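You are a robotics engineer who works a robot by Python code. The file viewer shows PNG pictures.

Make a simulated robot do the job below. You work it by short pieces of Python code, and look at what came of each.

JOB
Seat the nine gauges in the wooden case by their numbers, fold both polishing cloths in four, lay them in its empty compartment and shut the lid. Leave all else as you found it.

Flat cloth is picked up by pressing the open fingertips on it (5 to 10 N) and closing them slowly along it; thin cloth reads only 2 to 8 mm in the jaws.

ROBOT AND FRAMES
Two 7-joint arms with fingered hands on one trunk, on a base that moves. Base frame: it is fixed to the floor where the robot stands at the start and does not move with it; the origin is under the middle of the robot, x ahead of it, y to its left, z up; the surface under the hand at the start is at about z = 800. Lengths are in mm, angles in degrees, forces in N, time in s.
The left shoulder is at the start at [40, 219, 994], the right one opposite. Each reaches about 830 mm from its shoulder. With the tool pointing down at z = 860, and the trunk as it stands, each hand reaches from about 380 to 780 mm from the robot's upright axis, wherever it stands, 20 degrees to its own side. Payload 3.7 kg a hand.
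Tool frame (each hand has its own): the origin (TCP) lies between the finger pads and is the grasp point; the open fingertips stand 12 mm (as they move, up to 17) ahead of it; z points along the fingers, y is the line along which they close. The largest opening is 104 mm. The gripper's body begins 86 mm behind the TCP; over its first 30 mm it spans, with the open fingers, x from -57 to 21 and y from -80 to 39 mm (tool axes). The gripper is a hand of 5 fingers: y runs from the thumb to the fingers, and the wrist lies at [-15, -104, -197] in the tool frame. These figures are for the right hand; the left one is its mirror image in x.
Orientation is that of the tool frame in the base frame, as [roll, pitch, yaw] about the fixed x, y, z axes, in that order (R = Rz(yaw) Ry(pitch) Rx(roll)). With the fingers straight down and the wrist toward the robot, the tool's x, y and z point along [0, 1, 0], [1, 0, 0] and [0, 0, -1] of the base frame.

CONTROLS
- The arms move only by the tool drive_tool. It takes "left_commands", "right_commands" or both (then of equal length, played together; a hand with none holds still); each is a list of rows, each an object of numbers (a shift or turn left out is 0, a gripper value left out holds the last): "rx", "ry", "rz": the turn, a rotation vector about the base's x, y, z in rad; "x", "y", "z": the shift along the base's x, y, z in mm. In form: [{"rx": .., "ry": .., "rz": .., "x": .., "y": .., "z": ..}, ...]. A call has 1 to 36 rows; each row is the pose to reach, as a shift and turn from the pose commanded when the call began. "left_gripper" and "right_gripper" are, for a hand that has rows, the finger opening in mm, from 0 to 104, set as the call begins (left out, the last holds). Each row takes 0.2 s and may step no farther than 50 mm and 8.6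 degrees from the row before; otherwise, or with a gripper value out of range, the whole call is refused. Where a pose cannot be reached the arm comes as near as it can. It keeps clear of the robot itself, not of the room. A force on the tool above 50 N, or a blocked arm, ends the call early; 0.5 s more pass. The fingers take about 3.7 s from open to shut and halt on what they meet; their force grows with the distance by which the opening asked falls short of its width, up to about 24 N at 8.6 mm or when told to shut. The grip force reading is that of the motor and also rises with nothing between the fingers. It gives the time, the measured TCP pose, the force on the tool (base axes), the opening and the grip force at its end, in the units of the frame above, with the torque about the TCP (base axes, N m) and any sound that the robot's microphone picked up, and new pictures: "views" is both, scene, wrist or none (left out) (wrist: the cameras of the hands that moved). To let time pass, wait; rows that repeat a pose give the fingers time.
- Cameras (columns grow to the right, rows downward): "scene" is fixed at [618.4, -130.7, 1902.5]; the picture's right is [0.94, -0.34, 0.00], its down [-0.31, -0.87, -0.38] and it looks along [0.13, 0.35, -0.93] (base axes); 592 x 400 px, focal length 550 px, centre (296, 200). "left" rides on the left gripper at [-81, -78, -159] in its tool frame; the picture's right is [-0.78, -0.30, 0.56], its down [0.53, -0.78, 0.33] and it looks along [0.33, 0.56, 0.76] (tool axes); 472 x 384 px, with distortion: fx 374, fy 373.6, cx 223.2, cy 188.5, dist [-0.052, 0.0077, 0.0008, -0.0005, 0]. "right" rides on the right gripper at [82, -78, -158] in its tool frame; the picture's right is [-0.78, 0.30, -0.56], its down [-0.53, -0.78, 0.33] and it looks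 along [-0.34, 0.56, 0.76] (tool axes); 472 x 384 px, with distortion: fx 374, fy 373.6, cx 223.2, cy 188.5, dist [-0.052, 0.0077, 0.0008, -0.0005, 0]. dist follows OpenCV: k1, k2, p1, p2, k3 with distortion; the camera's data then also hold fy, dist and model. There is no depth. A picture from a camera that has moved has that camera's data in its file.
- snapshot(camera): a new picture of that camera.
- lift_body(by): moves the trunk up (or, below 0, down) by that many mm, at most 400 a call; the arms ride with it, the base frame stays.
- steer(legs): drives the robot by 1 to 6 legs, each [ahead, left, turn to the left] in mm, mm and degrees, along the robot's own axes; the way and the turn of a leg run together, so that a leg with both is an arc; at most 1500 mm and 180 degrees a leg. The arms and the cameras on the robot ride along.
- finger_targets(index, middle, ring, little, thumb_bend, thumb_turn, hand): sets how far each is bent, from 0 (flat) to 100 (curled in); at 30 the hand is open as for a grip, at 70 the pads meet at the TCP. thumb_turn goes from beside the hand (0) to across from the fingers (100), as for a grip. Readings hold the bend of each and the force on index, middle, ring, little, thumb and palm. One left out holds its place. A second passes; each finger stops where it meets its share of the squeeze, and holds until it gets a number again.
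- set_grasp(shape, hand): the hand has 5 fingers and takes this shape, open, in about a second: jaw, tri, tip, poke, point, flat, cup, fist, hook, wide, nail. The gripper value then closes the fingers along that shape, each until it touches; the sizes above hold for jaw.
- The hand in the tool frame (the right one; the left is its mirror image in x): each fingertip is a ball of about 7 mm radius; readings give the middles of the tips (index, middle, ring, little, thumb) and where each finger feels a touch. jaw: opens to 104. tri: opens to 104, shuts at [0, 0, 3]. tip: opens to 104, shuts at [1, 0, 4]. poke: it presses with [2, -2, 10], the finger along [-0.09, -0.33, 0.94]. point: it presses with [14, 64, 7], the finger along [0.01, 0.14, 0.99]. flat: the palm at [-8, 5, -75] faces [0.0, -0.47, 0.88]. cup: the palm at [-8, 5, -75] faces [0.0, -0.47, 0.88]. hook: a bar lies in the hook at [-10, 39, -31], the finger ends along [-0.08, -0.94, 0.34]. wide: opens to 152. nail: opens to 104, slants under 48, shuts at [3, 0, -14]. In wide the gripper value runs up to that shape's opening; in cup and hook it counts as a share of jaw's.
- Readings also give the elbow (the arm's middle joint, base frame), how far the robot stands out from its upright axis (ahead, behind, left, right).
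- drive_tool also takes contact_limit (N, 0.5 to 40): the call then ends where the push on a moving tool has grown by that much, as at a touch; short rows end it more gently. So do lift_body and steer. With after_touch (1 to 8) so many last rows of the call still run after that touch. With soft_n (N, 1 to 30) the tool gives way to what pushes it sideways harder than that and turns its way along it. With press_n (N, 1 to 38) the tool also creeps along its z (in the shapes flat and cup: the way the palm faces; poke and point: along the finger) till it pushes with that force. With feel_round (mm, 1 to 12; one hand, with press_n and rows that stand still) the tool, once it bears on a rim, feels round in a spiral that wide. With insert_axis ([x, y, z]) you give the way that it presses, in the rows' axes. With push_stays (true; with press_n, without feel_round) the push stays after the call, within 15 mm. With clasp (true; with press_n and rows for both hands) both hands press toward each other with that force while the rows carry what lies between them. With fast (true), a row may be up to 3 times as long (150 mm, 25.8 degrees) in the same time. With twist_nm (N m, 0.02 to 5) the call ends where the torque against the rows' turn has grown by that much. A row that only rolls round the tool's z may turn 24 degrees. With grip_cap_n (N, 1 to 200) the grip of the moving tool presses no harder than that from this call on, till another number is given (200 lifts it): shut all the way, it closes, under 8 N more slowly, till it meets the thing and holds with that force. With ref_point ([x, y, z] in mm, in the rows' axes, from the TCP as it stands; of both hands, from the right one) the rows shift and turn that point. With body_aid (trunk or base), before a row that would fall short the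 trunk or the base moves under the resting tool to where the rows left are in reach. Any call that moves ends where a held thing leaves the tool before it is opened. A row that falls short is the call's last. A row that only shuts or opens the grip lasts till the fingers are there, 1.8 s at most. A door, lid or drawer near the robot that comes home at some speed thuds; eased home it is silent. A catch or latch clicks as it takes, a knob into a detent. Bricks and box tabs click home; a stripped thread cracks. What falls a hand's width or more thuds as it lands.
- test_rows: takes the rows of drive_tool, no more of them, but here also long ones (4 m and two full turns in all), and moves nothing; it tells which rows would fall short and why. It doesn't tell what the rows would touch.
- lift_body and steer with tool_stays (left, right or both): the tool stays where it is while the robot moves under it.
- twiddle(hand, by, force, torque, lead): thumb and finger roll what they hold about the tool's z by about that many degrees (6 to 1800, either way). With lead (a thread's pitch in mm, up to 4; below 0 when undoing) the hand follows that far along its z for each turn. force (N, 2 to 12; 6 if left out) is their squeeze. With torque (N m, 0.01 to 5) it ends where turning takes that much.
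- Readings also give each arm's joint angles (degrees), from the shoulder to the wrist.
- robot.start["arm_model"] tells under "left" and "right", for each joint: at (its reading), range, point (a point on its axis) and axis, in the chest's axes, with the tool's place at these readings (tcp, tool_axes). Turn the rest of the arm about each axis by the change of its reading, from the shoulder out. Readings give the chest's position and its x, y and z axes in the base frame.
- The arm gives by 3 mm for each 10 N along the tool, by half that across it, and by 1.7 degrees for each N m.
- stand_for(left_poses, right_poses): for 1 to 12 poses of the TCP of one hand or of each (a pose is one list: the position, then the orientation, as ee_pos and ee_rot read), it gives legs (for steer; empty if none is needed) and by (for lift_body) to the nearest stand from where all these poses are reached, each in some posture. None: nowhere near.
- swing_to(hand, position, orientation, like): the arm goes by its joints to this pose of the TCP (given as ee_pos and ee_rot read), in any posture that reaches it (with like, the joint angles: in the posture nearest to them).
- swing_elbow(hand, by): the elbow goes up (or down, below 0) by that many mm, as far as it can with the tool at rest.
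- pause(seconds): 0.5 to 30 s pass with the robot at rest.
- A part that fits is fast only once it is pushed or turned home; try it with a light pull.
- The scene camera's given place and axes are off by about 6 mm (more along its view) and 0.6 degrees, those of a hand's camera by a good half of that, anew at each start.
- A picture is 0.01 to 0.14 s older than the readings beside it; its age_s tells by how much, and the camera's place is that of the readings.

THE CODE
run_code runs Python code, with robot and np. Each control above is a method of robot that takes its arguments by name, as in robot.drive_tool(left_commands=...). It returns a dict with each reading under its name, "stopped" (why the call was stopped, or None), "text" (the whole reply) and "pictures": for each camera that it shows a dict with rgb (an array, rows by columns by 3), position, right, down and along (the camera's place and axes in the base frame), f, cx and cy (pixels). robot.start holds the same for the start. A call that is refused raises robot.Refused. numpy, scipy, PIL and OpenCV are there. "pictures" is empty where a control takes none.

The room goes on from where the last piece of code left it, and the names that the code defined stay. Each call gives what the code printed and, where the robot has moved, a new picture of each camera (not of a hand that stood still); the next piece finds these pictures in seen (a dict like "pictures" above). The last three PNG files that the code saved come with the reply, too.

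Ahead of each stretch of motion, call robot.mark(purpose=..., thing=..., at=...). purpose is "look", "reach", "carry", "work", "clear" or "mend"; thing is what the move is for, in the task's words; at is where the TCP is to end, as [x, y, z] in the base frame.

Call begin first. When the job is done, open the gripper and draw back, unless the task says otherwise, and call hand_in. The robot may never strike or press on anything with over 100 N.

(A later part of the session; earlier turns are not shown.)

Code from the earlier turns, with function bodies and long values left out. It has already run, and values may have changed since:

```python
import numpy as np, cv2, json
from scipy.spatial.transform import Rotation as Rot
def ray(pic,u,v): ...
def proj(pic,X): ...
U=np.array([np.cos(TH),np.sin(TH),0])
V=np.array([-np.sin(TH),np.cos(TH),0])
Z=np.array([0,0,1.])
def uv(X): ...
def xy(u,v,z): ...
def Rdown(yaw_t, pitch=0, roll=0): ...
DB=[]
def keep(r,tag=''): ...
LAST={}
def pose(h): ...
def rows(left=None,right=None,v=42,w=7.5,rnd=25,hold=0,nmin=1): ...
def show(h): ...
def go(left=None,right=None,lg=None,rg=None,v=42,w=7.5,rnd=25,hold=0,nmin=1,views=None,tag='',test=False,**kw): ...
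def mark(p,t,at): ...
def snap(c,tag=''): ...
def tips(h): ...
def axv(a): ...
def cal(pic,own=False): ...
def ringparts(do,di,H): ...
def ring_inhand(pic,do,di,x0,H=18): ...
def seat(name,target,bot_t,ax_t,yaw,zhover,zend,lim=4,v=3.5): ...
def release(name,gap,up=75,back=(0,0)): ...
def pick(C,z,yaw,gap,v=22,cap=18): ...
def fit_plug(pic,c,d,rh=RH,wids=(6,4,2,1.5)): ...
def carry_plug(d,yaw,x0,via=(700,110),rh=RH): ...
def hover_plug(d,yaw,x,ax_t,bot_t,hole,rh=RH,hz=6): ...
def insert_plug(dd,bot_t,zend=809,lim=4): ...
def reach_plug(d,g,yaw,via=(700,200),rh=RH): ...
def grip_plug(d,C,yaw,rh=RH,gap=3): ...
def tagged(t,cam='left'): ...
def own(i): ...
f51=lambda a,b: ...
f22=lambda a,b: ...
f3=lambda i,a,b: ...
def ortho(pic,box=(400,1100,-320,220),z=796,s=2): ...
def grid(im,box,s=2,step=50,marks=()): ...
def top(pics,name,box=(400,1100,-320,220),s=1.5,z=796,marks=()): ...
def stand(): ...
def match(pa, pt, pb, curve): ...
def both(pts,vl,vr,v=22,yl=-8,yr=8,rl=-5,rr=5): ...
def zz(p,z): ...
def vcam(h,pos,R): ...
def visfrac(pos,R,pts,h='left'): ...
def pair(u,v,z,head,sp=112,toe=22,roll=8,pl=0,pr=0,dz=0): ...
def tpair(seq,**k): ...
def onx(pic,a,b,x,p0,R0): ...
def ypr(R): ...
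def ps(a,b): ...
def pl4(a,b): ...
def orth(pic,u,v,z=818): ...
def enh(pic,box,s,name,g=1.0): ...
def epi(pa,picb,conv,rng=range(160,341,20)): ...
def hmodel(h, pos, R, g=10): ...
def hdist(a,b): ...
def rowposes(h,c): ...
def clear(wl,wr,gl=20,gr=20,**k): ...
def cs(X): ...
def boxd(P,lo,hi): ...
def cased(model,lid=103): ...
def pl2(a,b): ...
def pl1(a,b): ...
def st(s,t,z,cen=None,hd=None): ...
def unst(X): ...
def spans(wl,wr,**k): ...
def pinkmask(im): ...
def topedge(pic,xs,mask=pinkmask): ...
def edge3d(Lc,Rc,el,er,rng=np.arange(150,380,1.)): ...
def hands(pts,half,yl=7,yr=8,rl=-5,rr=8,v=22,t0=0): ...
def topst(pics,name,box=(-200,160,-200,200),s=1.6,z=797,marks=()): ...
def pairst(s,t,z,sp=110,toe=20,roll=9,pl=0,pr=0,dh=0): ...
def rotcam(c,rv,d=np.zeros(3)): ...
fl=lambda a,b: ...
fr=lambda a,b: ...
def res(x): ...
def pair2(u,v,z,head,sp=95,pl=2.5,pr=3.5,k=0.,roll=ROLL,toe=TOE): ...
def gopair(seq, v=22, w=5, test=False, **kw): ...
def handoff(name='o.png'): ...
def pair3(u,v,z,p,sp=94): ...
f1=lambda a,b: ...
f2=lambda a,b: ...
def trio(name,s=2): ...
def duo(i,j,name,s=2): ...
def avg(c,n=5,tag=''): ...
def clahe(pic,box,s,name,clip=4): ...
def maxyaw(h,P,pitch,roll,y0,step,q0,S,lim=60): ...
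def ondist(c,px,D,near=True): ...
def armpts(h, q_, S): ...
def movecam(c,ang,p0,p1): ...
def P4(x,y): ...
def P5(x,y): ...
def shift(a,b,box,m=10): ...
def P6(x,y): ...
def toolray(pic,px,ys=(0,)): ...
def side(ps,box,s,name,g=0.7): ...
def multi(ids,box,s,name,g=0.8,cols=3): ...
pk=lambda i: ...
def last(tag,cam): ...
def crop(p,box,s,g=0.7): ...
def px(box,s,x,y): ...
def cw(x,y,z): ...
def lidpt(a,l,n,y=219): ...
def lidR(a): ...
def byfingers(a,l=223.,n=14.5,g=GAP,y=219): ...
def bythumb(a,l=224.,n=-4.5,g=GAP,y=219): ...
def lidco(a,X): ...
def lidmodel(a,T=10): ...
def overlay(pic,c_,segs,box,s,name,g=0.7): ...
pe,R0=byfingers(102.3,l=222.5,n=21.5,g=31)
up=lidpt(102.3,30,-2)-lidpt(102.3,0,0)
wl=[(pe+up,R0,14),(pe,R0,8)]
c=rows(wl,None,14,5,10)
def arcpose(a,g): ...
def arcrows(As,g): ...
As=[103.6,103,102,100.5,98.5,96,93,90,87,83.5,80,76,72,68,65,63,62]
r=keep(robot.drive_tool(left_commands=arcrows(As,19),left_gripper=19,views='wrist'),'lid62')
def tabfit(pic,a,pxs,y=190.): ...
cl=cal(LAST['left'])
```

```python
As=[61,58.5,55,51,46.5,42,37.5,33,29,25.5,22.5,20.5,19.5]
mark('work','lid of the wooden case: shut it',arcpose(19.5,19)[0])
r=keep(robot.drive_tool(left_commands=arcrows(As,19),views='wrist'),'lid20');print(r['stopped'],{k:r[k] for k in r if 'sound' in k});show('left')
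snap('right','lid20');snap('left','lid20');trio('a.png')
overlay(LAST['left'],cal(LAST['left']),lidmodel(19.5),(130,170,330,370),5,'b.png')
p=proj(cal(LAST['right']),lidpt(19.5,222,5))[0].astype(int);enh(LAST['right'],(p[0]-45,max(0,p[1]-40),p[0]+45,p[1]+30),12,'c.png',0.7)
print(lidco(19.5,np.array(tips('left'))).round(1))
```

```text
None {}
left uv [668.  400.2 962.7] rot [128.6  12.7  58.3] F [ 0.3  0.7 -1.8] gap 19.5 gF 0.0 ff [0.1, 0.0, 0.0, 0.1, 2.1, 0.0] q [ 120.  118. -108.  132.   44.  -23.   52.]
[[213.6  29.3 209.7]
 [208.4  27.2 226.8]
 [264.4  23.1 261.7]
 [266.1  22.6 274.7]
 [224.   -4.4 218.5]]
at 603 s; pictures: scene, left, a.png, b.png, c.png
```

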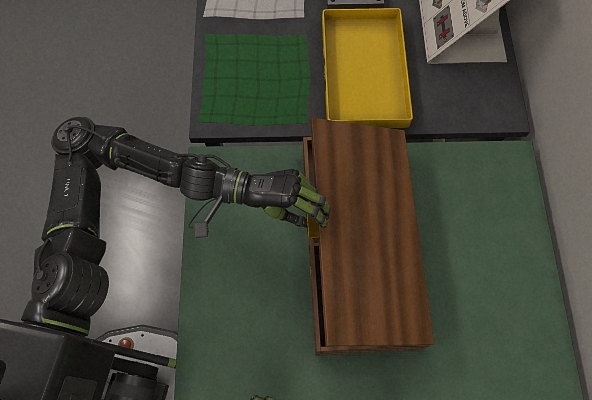

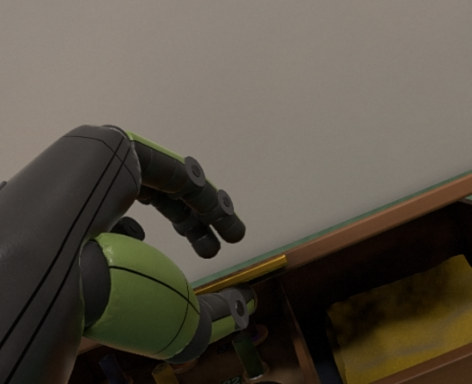

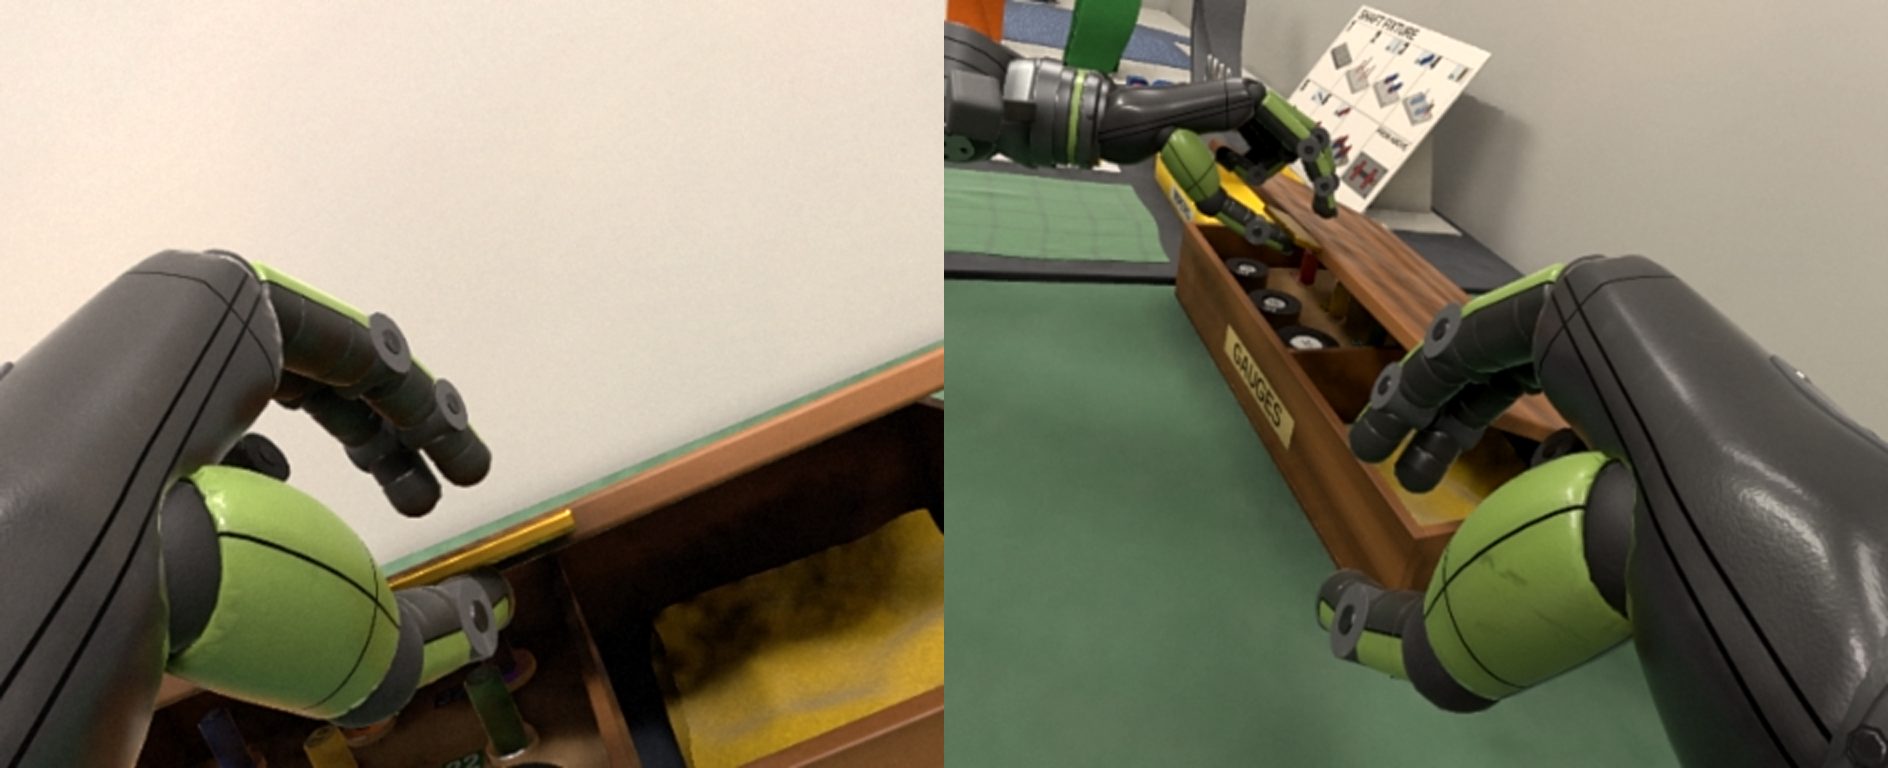

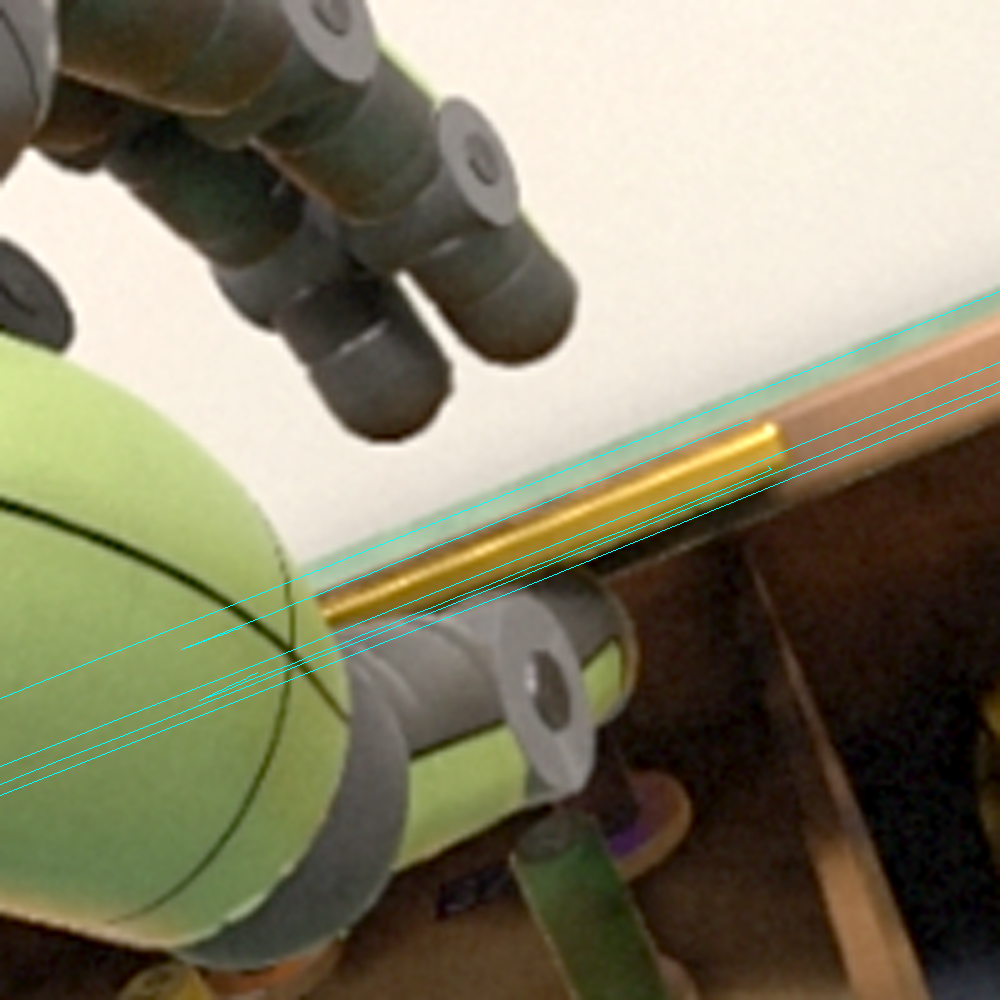

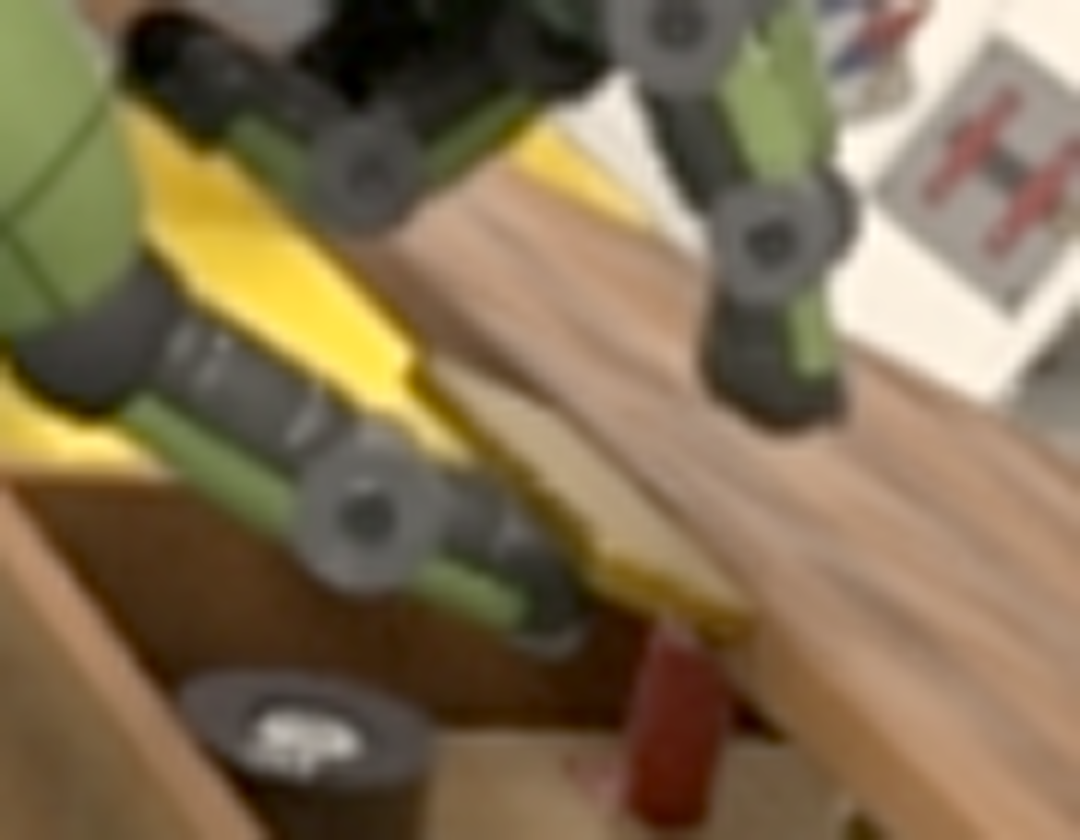

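```python
def arcpose(a,g,l=222.3):
    return bythumb(a,l=l,n=-3.5,g=g)
As=[18,16,14,12,10,8,6.5,5,3.8,2.8,2,1.3,0.7,0.1,-0.5,-1.1,-1.6]
mark('work','lid of the wooden case: ease it home',arcpose(-1.6,19)[0])
r=keep(robot.drive_tool(left_commands=arcrows(As,19),views='wrist',contact_limit=5),'lid0');print(r['stopped'],{k:r[k] for k in r if 'sound' in k});show('left');print(r['text'][:900])
snap('right','lid0');snap('left','lid0');trio('a.png')
p=proj(cal(LAST['right']),lidpt(0,222,5))[0].astype(int);enh(LAST['right'],(p[0]-55,max(0,p[1]-60),p[0]+55,p[1]+40),9,'c.png',0.7)
print(lidco(0,np.array(tips('left'))).round(1))
```

```text
None {}
left uv [656.4 400.4 883.5] rot [120.8  10.3  55.9] F [0.7 0.9 0.6] gap 20.5 gF 0.0 ff [0.1, 0.1, 0.0, 0.0, 1.0, 0.0] q [ 133.  133. -134.  130.   24.   -7.   49.]
time: 608.2
left_ee_pos: [749.5, 171.4, 883.5]
left_ee_rot: [120.8, 10.3, 55.9]
left_wrist_force: [0.7, 0.9, 0.6]
left_torque: [0.02, 0.06, -0.22]
left_finger_gap: 20.5
left_finger_force: 0.0
left_shape: tri
left_bend: [63.0, 62.0, 95.0, 96.0, 62.0, 100.0]
left_finger forces: [0.1, 0.1, 0.0, 0.0, 1.0, 0.0]
left_fingertips: [[-9.5, 16.7, 3.8], [8.5, 16.7, 3.4], [24.6, -6.8, -56.2], [36.4, -7.8, -61.9], [0.4, -16.7, 2.8]]
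left_touch: [-, -, -, -, [4.4, -18.7, 11.4]]
left_joint angles: [133.2, 132.6, -133.5, 130.0, 24.2, -6.6, 48.6]
left_elbow: [331.8, 469.1, 845.0]
right_ee_pos: [552.2, -110.5, 1000.6]
right_ee_rot: [148.7, -24.2, 135.7]
right_wrist_force: [-0.1, -0.5, -0.1]
right_torque: [0.07, -0.01, 0.0]
right_finger_gap: 30.7
right_finger_force: 0.1
right_shape: tri
right_bend: [59.0, 59.0, 95.0, 96.0, 58.0, 100.0]
right_finger forces: [0.1, 0.0, 0.1, 0.0, 0.0, 0.1]
right_fingertips: [
[[205.2  21.1 210. ]
 [200.3  18.1 227. ]
 [255.4  25.4 262.6]
 [257.   25.3 275.7]
 [220.9  -8.4 219.8]]
at 608 s; pictures: scene, left, a.png, c.png
```

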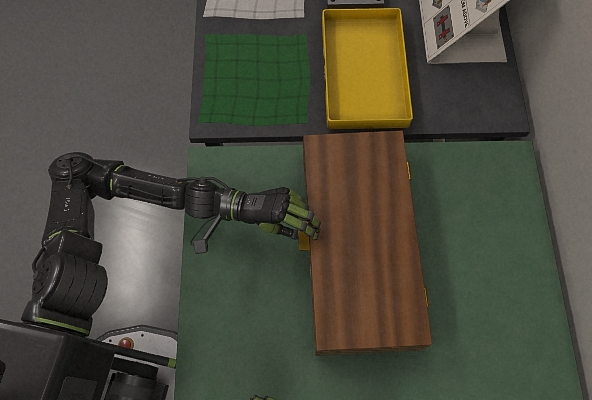

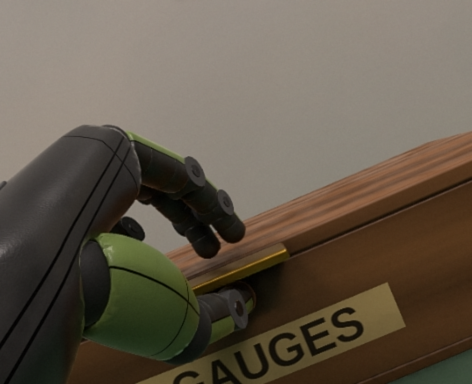

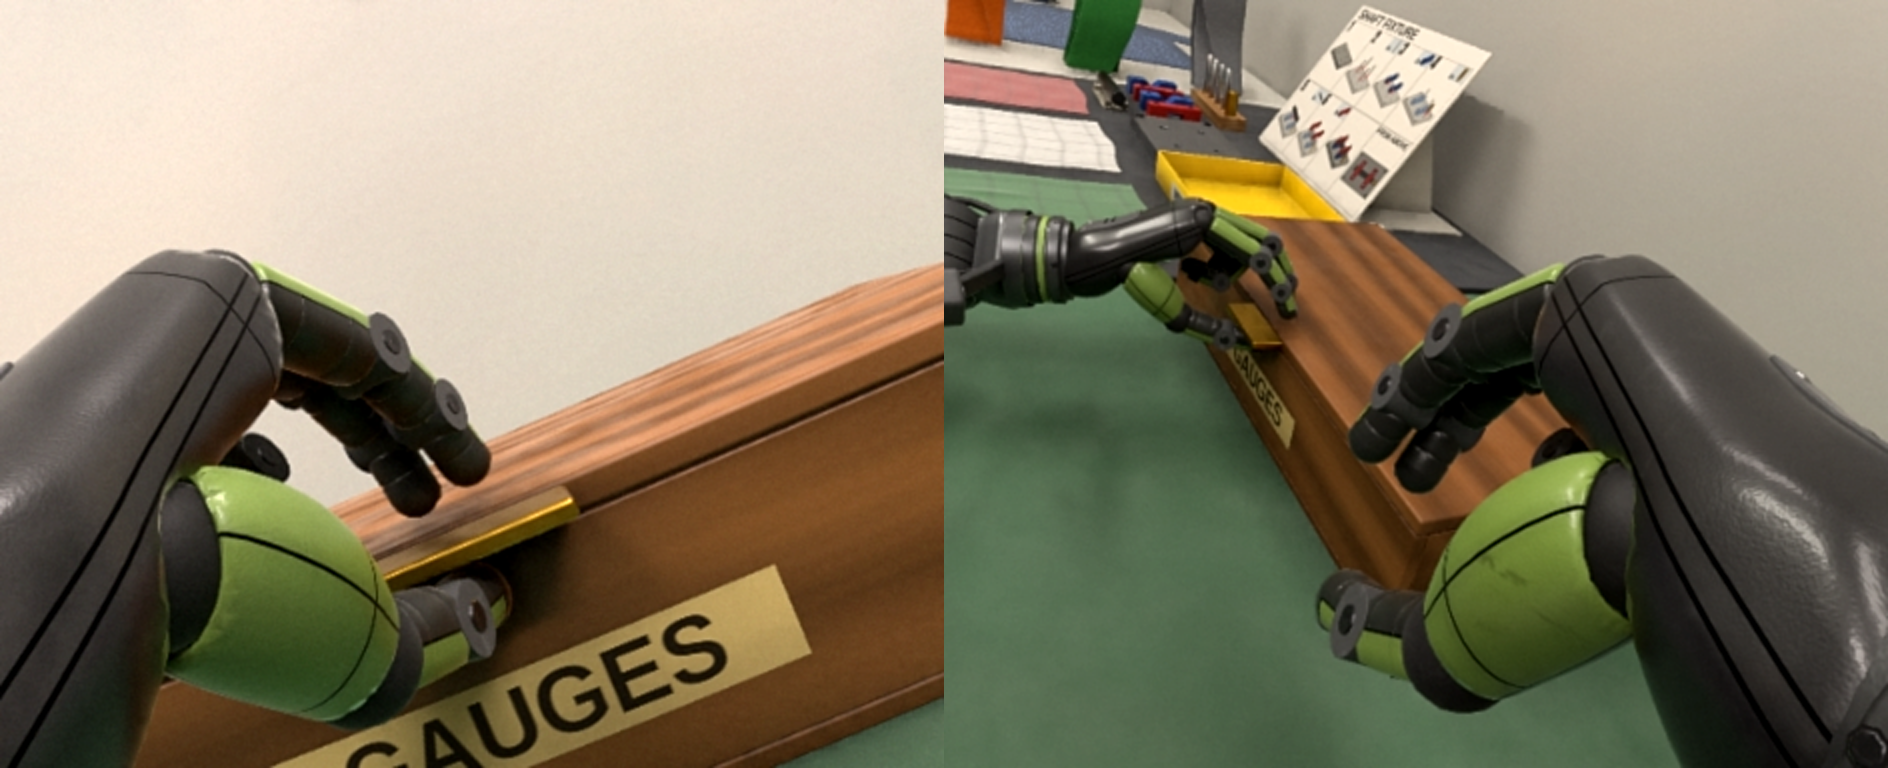

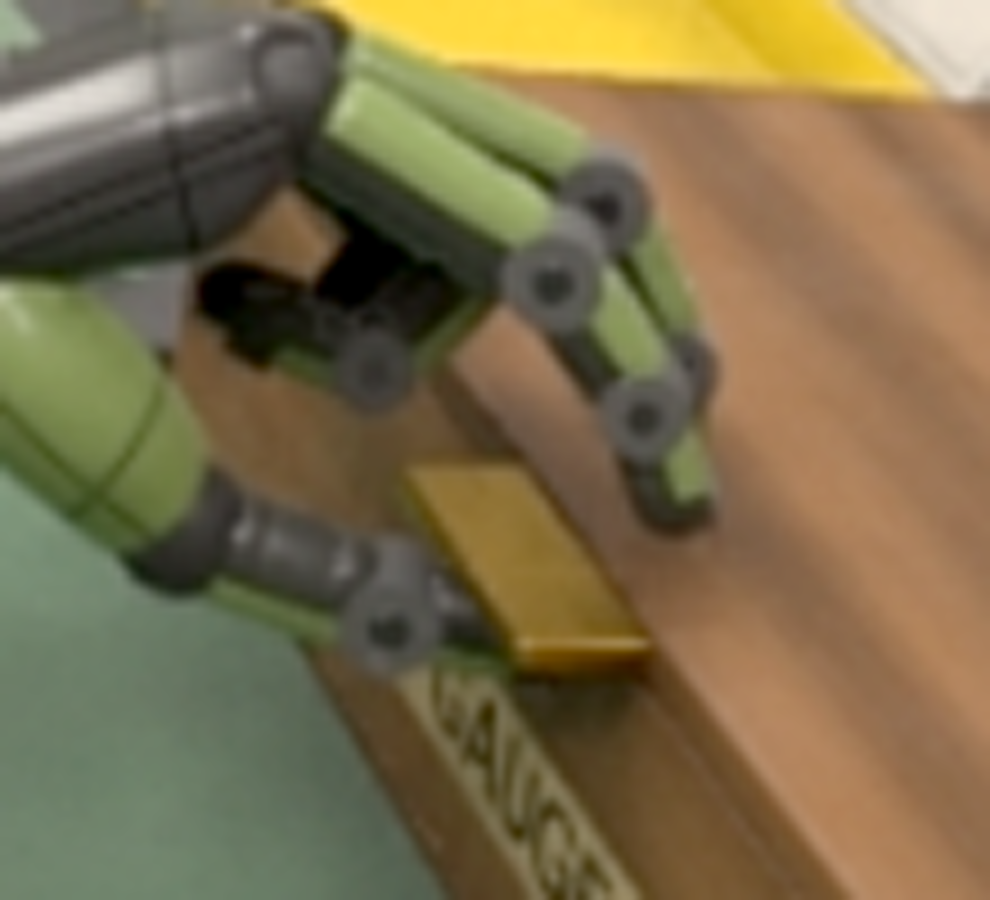

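```python
pl,Rl=pose('left');pr,Rr=pose('right')
wl=[(pl-U*38+V*3-Z*1,Rl,12),(xy(598,430,935),Rdown(-4,44,-22)),(xy(585,455,1000),Rdown(-8,32,-20))]
c=rows(wl,None,24,5,15)
print(robot.test_rows(**c)['text'][:160])
print([lidco(0,hmodel('left',*a,50)[0][[1,18]])[:,:2].round().tolist() for a in rowposes('left',c)])
mark('clear','lid of the wooden case',wl[-1][0])
r=go(left=wl,right=[(pr,Rr)],lg=60,rg=60,v=24,w=5,rnd=15,tag='end')
keep(robot.pause(seconds=1.0),'')
for c_ in ('scene','left','right'):snap(c_,'end2')
trio('a.png');side([DB[0],LAST['scene']],(150,0,592,400),2,'b.png',0.8)
```

```text
every row is in reach
left fingertips at the last pose, as now bent (base frame): [[708.0, 230.0, 1008.0], [718.0, 244.0, 1002.0], [692.0, 297.0, 1033.0], [696.
[[[197.0, 30.0], [236.0, -22.0]], [[209.0, 30.0], [248.0, -22.0]], [[220.0, 30.0], [260.0, -22.0]], [[231.0, 37.0], [273.0, -13.0]], [[235.0, 52.0], [281.0, 5.0]], [[240.0, 67.0], [290.0, 24.0]], [[244.0, 85.0], [297.0, 46.0]], [[247.0, 105.0], [303.0, 69.0]], [[250.0, 124.0], [308.0, 93.0]], [[252.0, 134.0], [311.0, 105.0]]]
t 611.3 rows 10 stopped: None {}
left uv [585.7 455.1 999.1] rot [146.1  16.7  53. ] F [ 0.5  0.7 -0.2] gap 59.4 gF 0.1 ff [0.1, 0.1, 0.0, 0.0, 0.1, 0.1] q [ 42. 145. -60. 121.  32.  29.  98.]
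right uv [ 559.7   70.6 1000. ] rot [148.7 -24.2 135.7] F [-0.2 -0.4 -0.2] gap 58.4 gF 0.0 ff [0.0, 0.0, 0.0, 0.0, 0.0, 0.0] q [  85.   32.  -64.  107.  -71.   44. -170.]
at 612 s; pictures: scene, right, left, a.png, b.png
```

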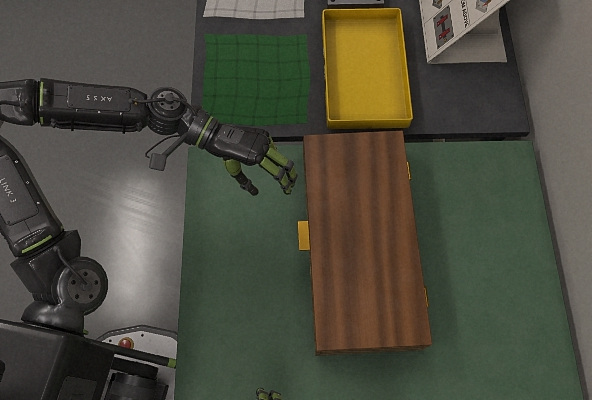

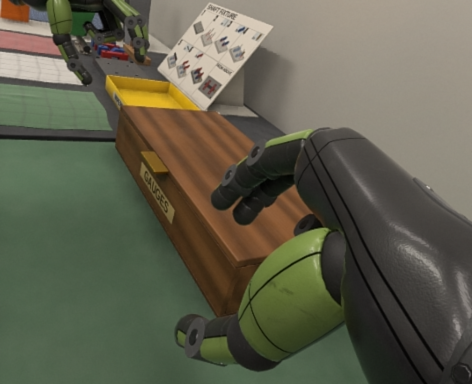

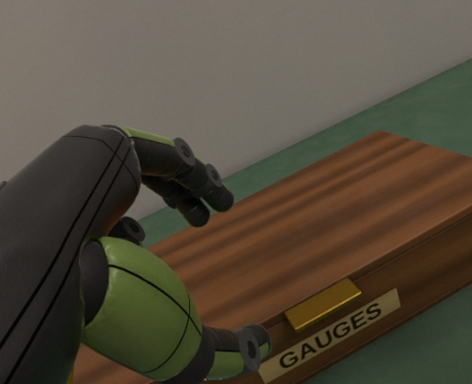

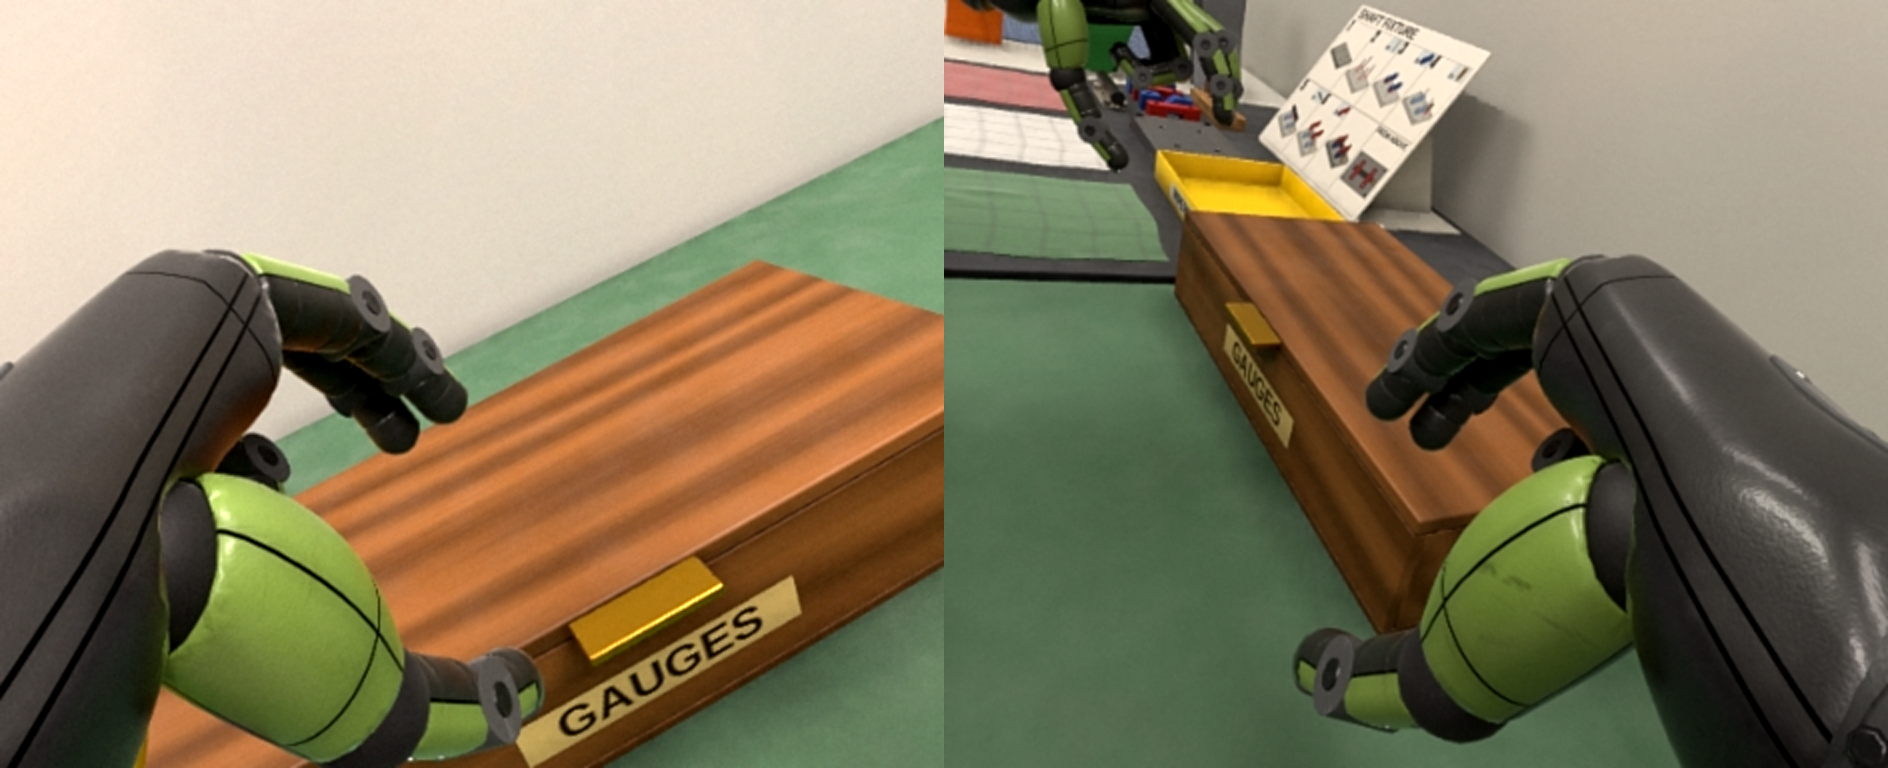

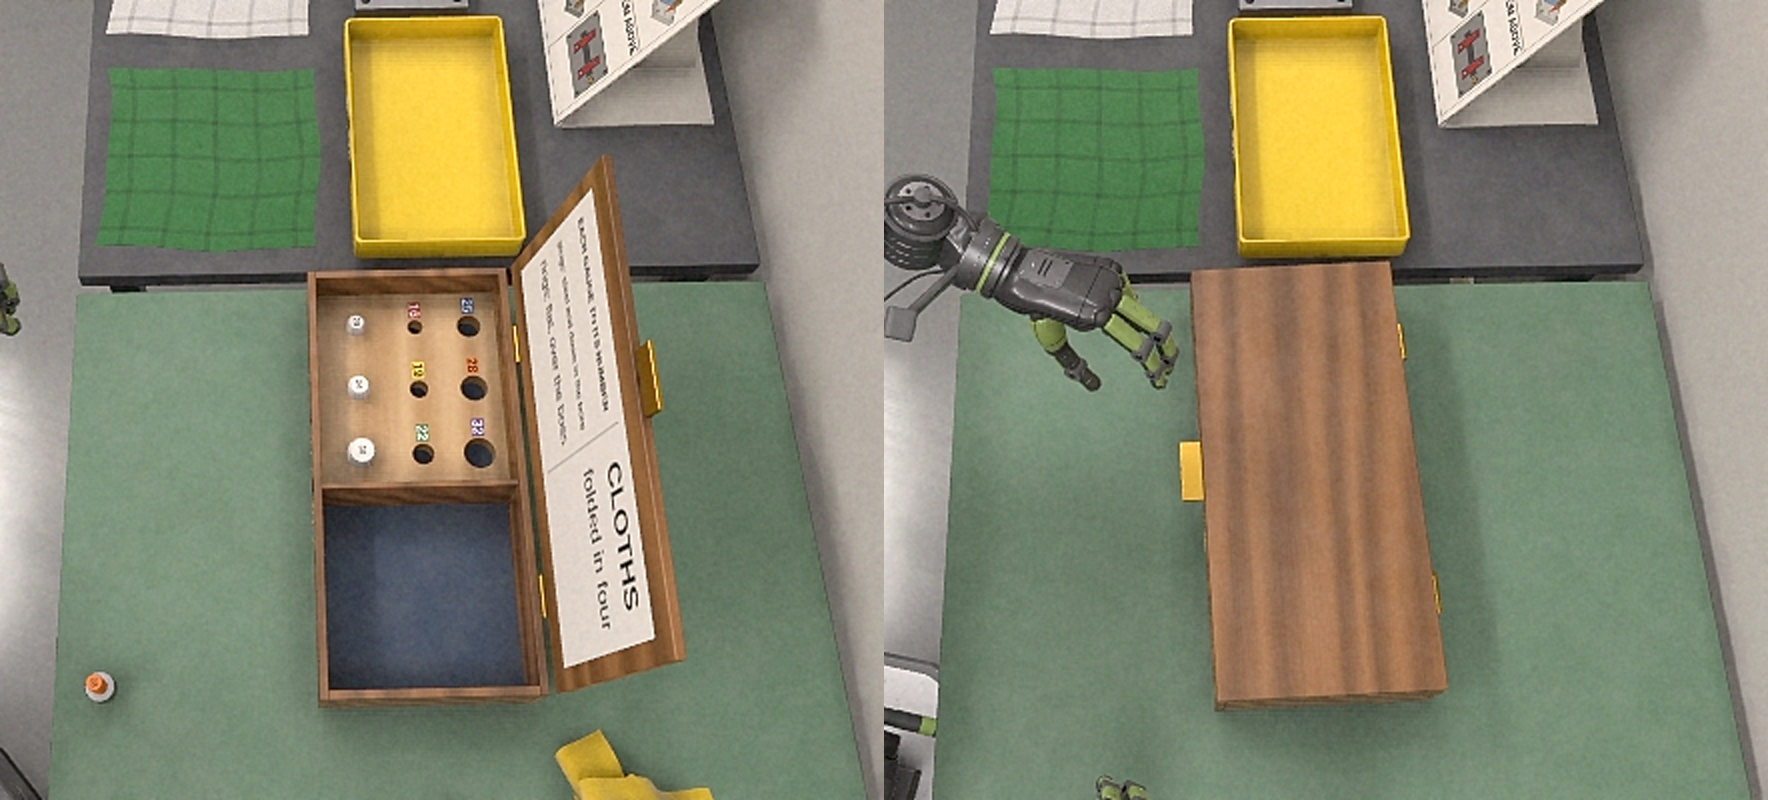

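Request:
hand_in()

```text
Handed in.
```

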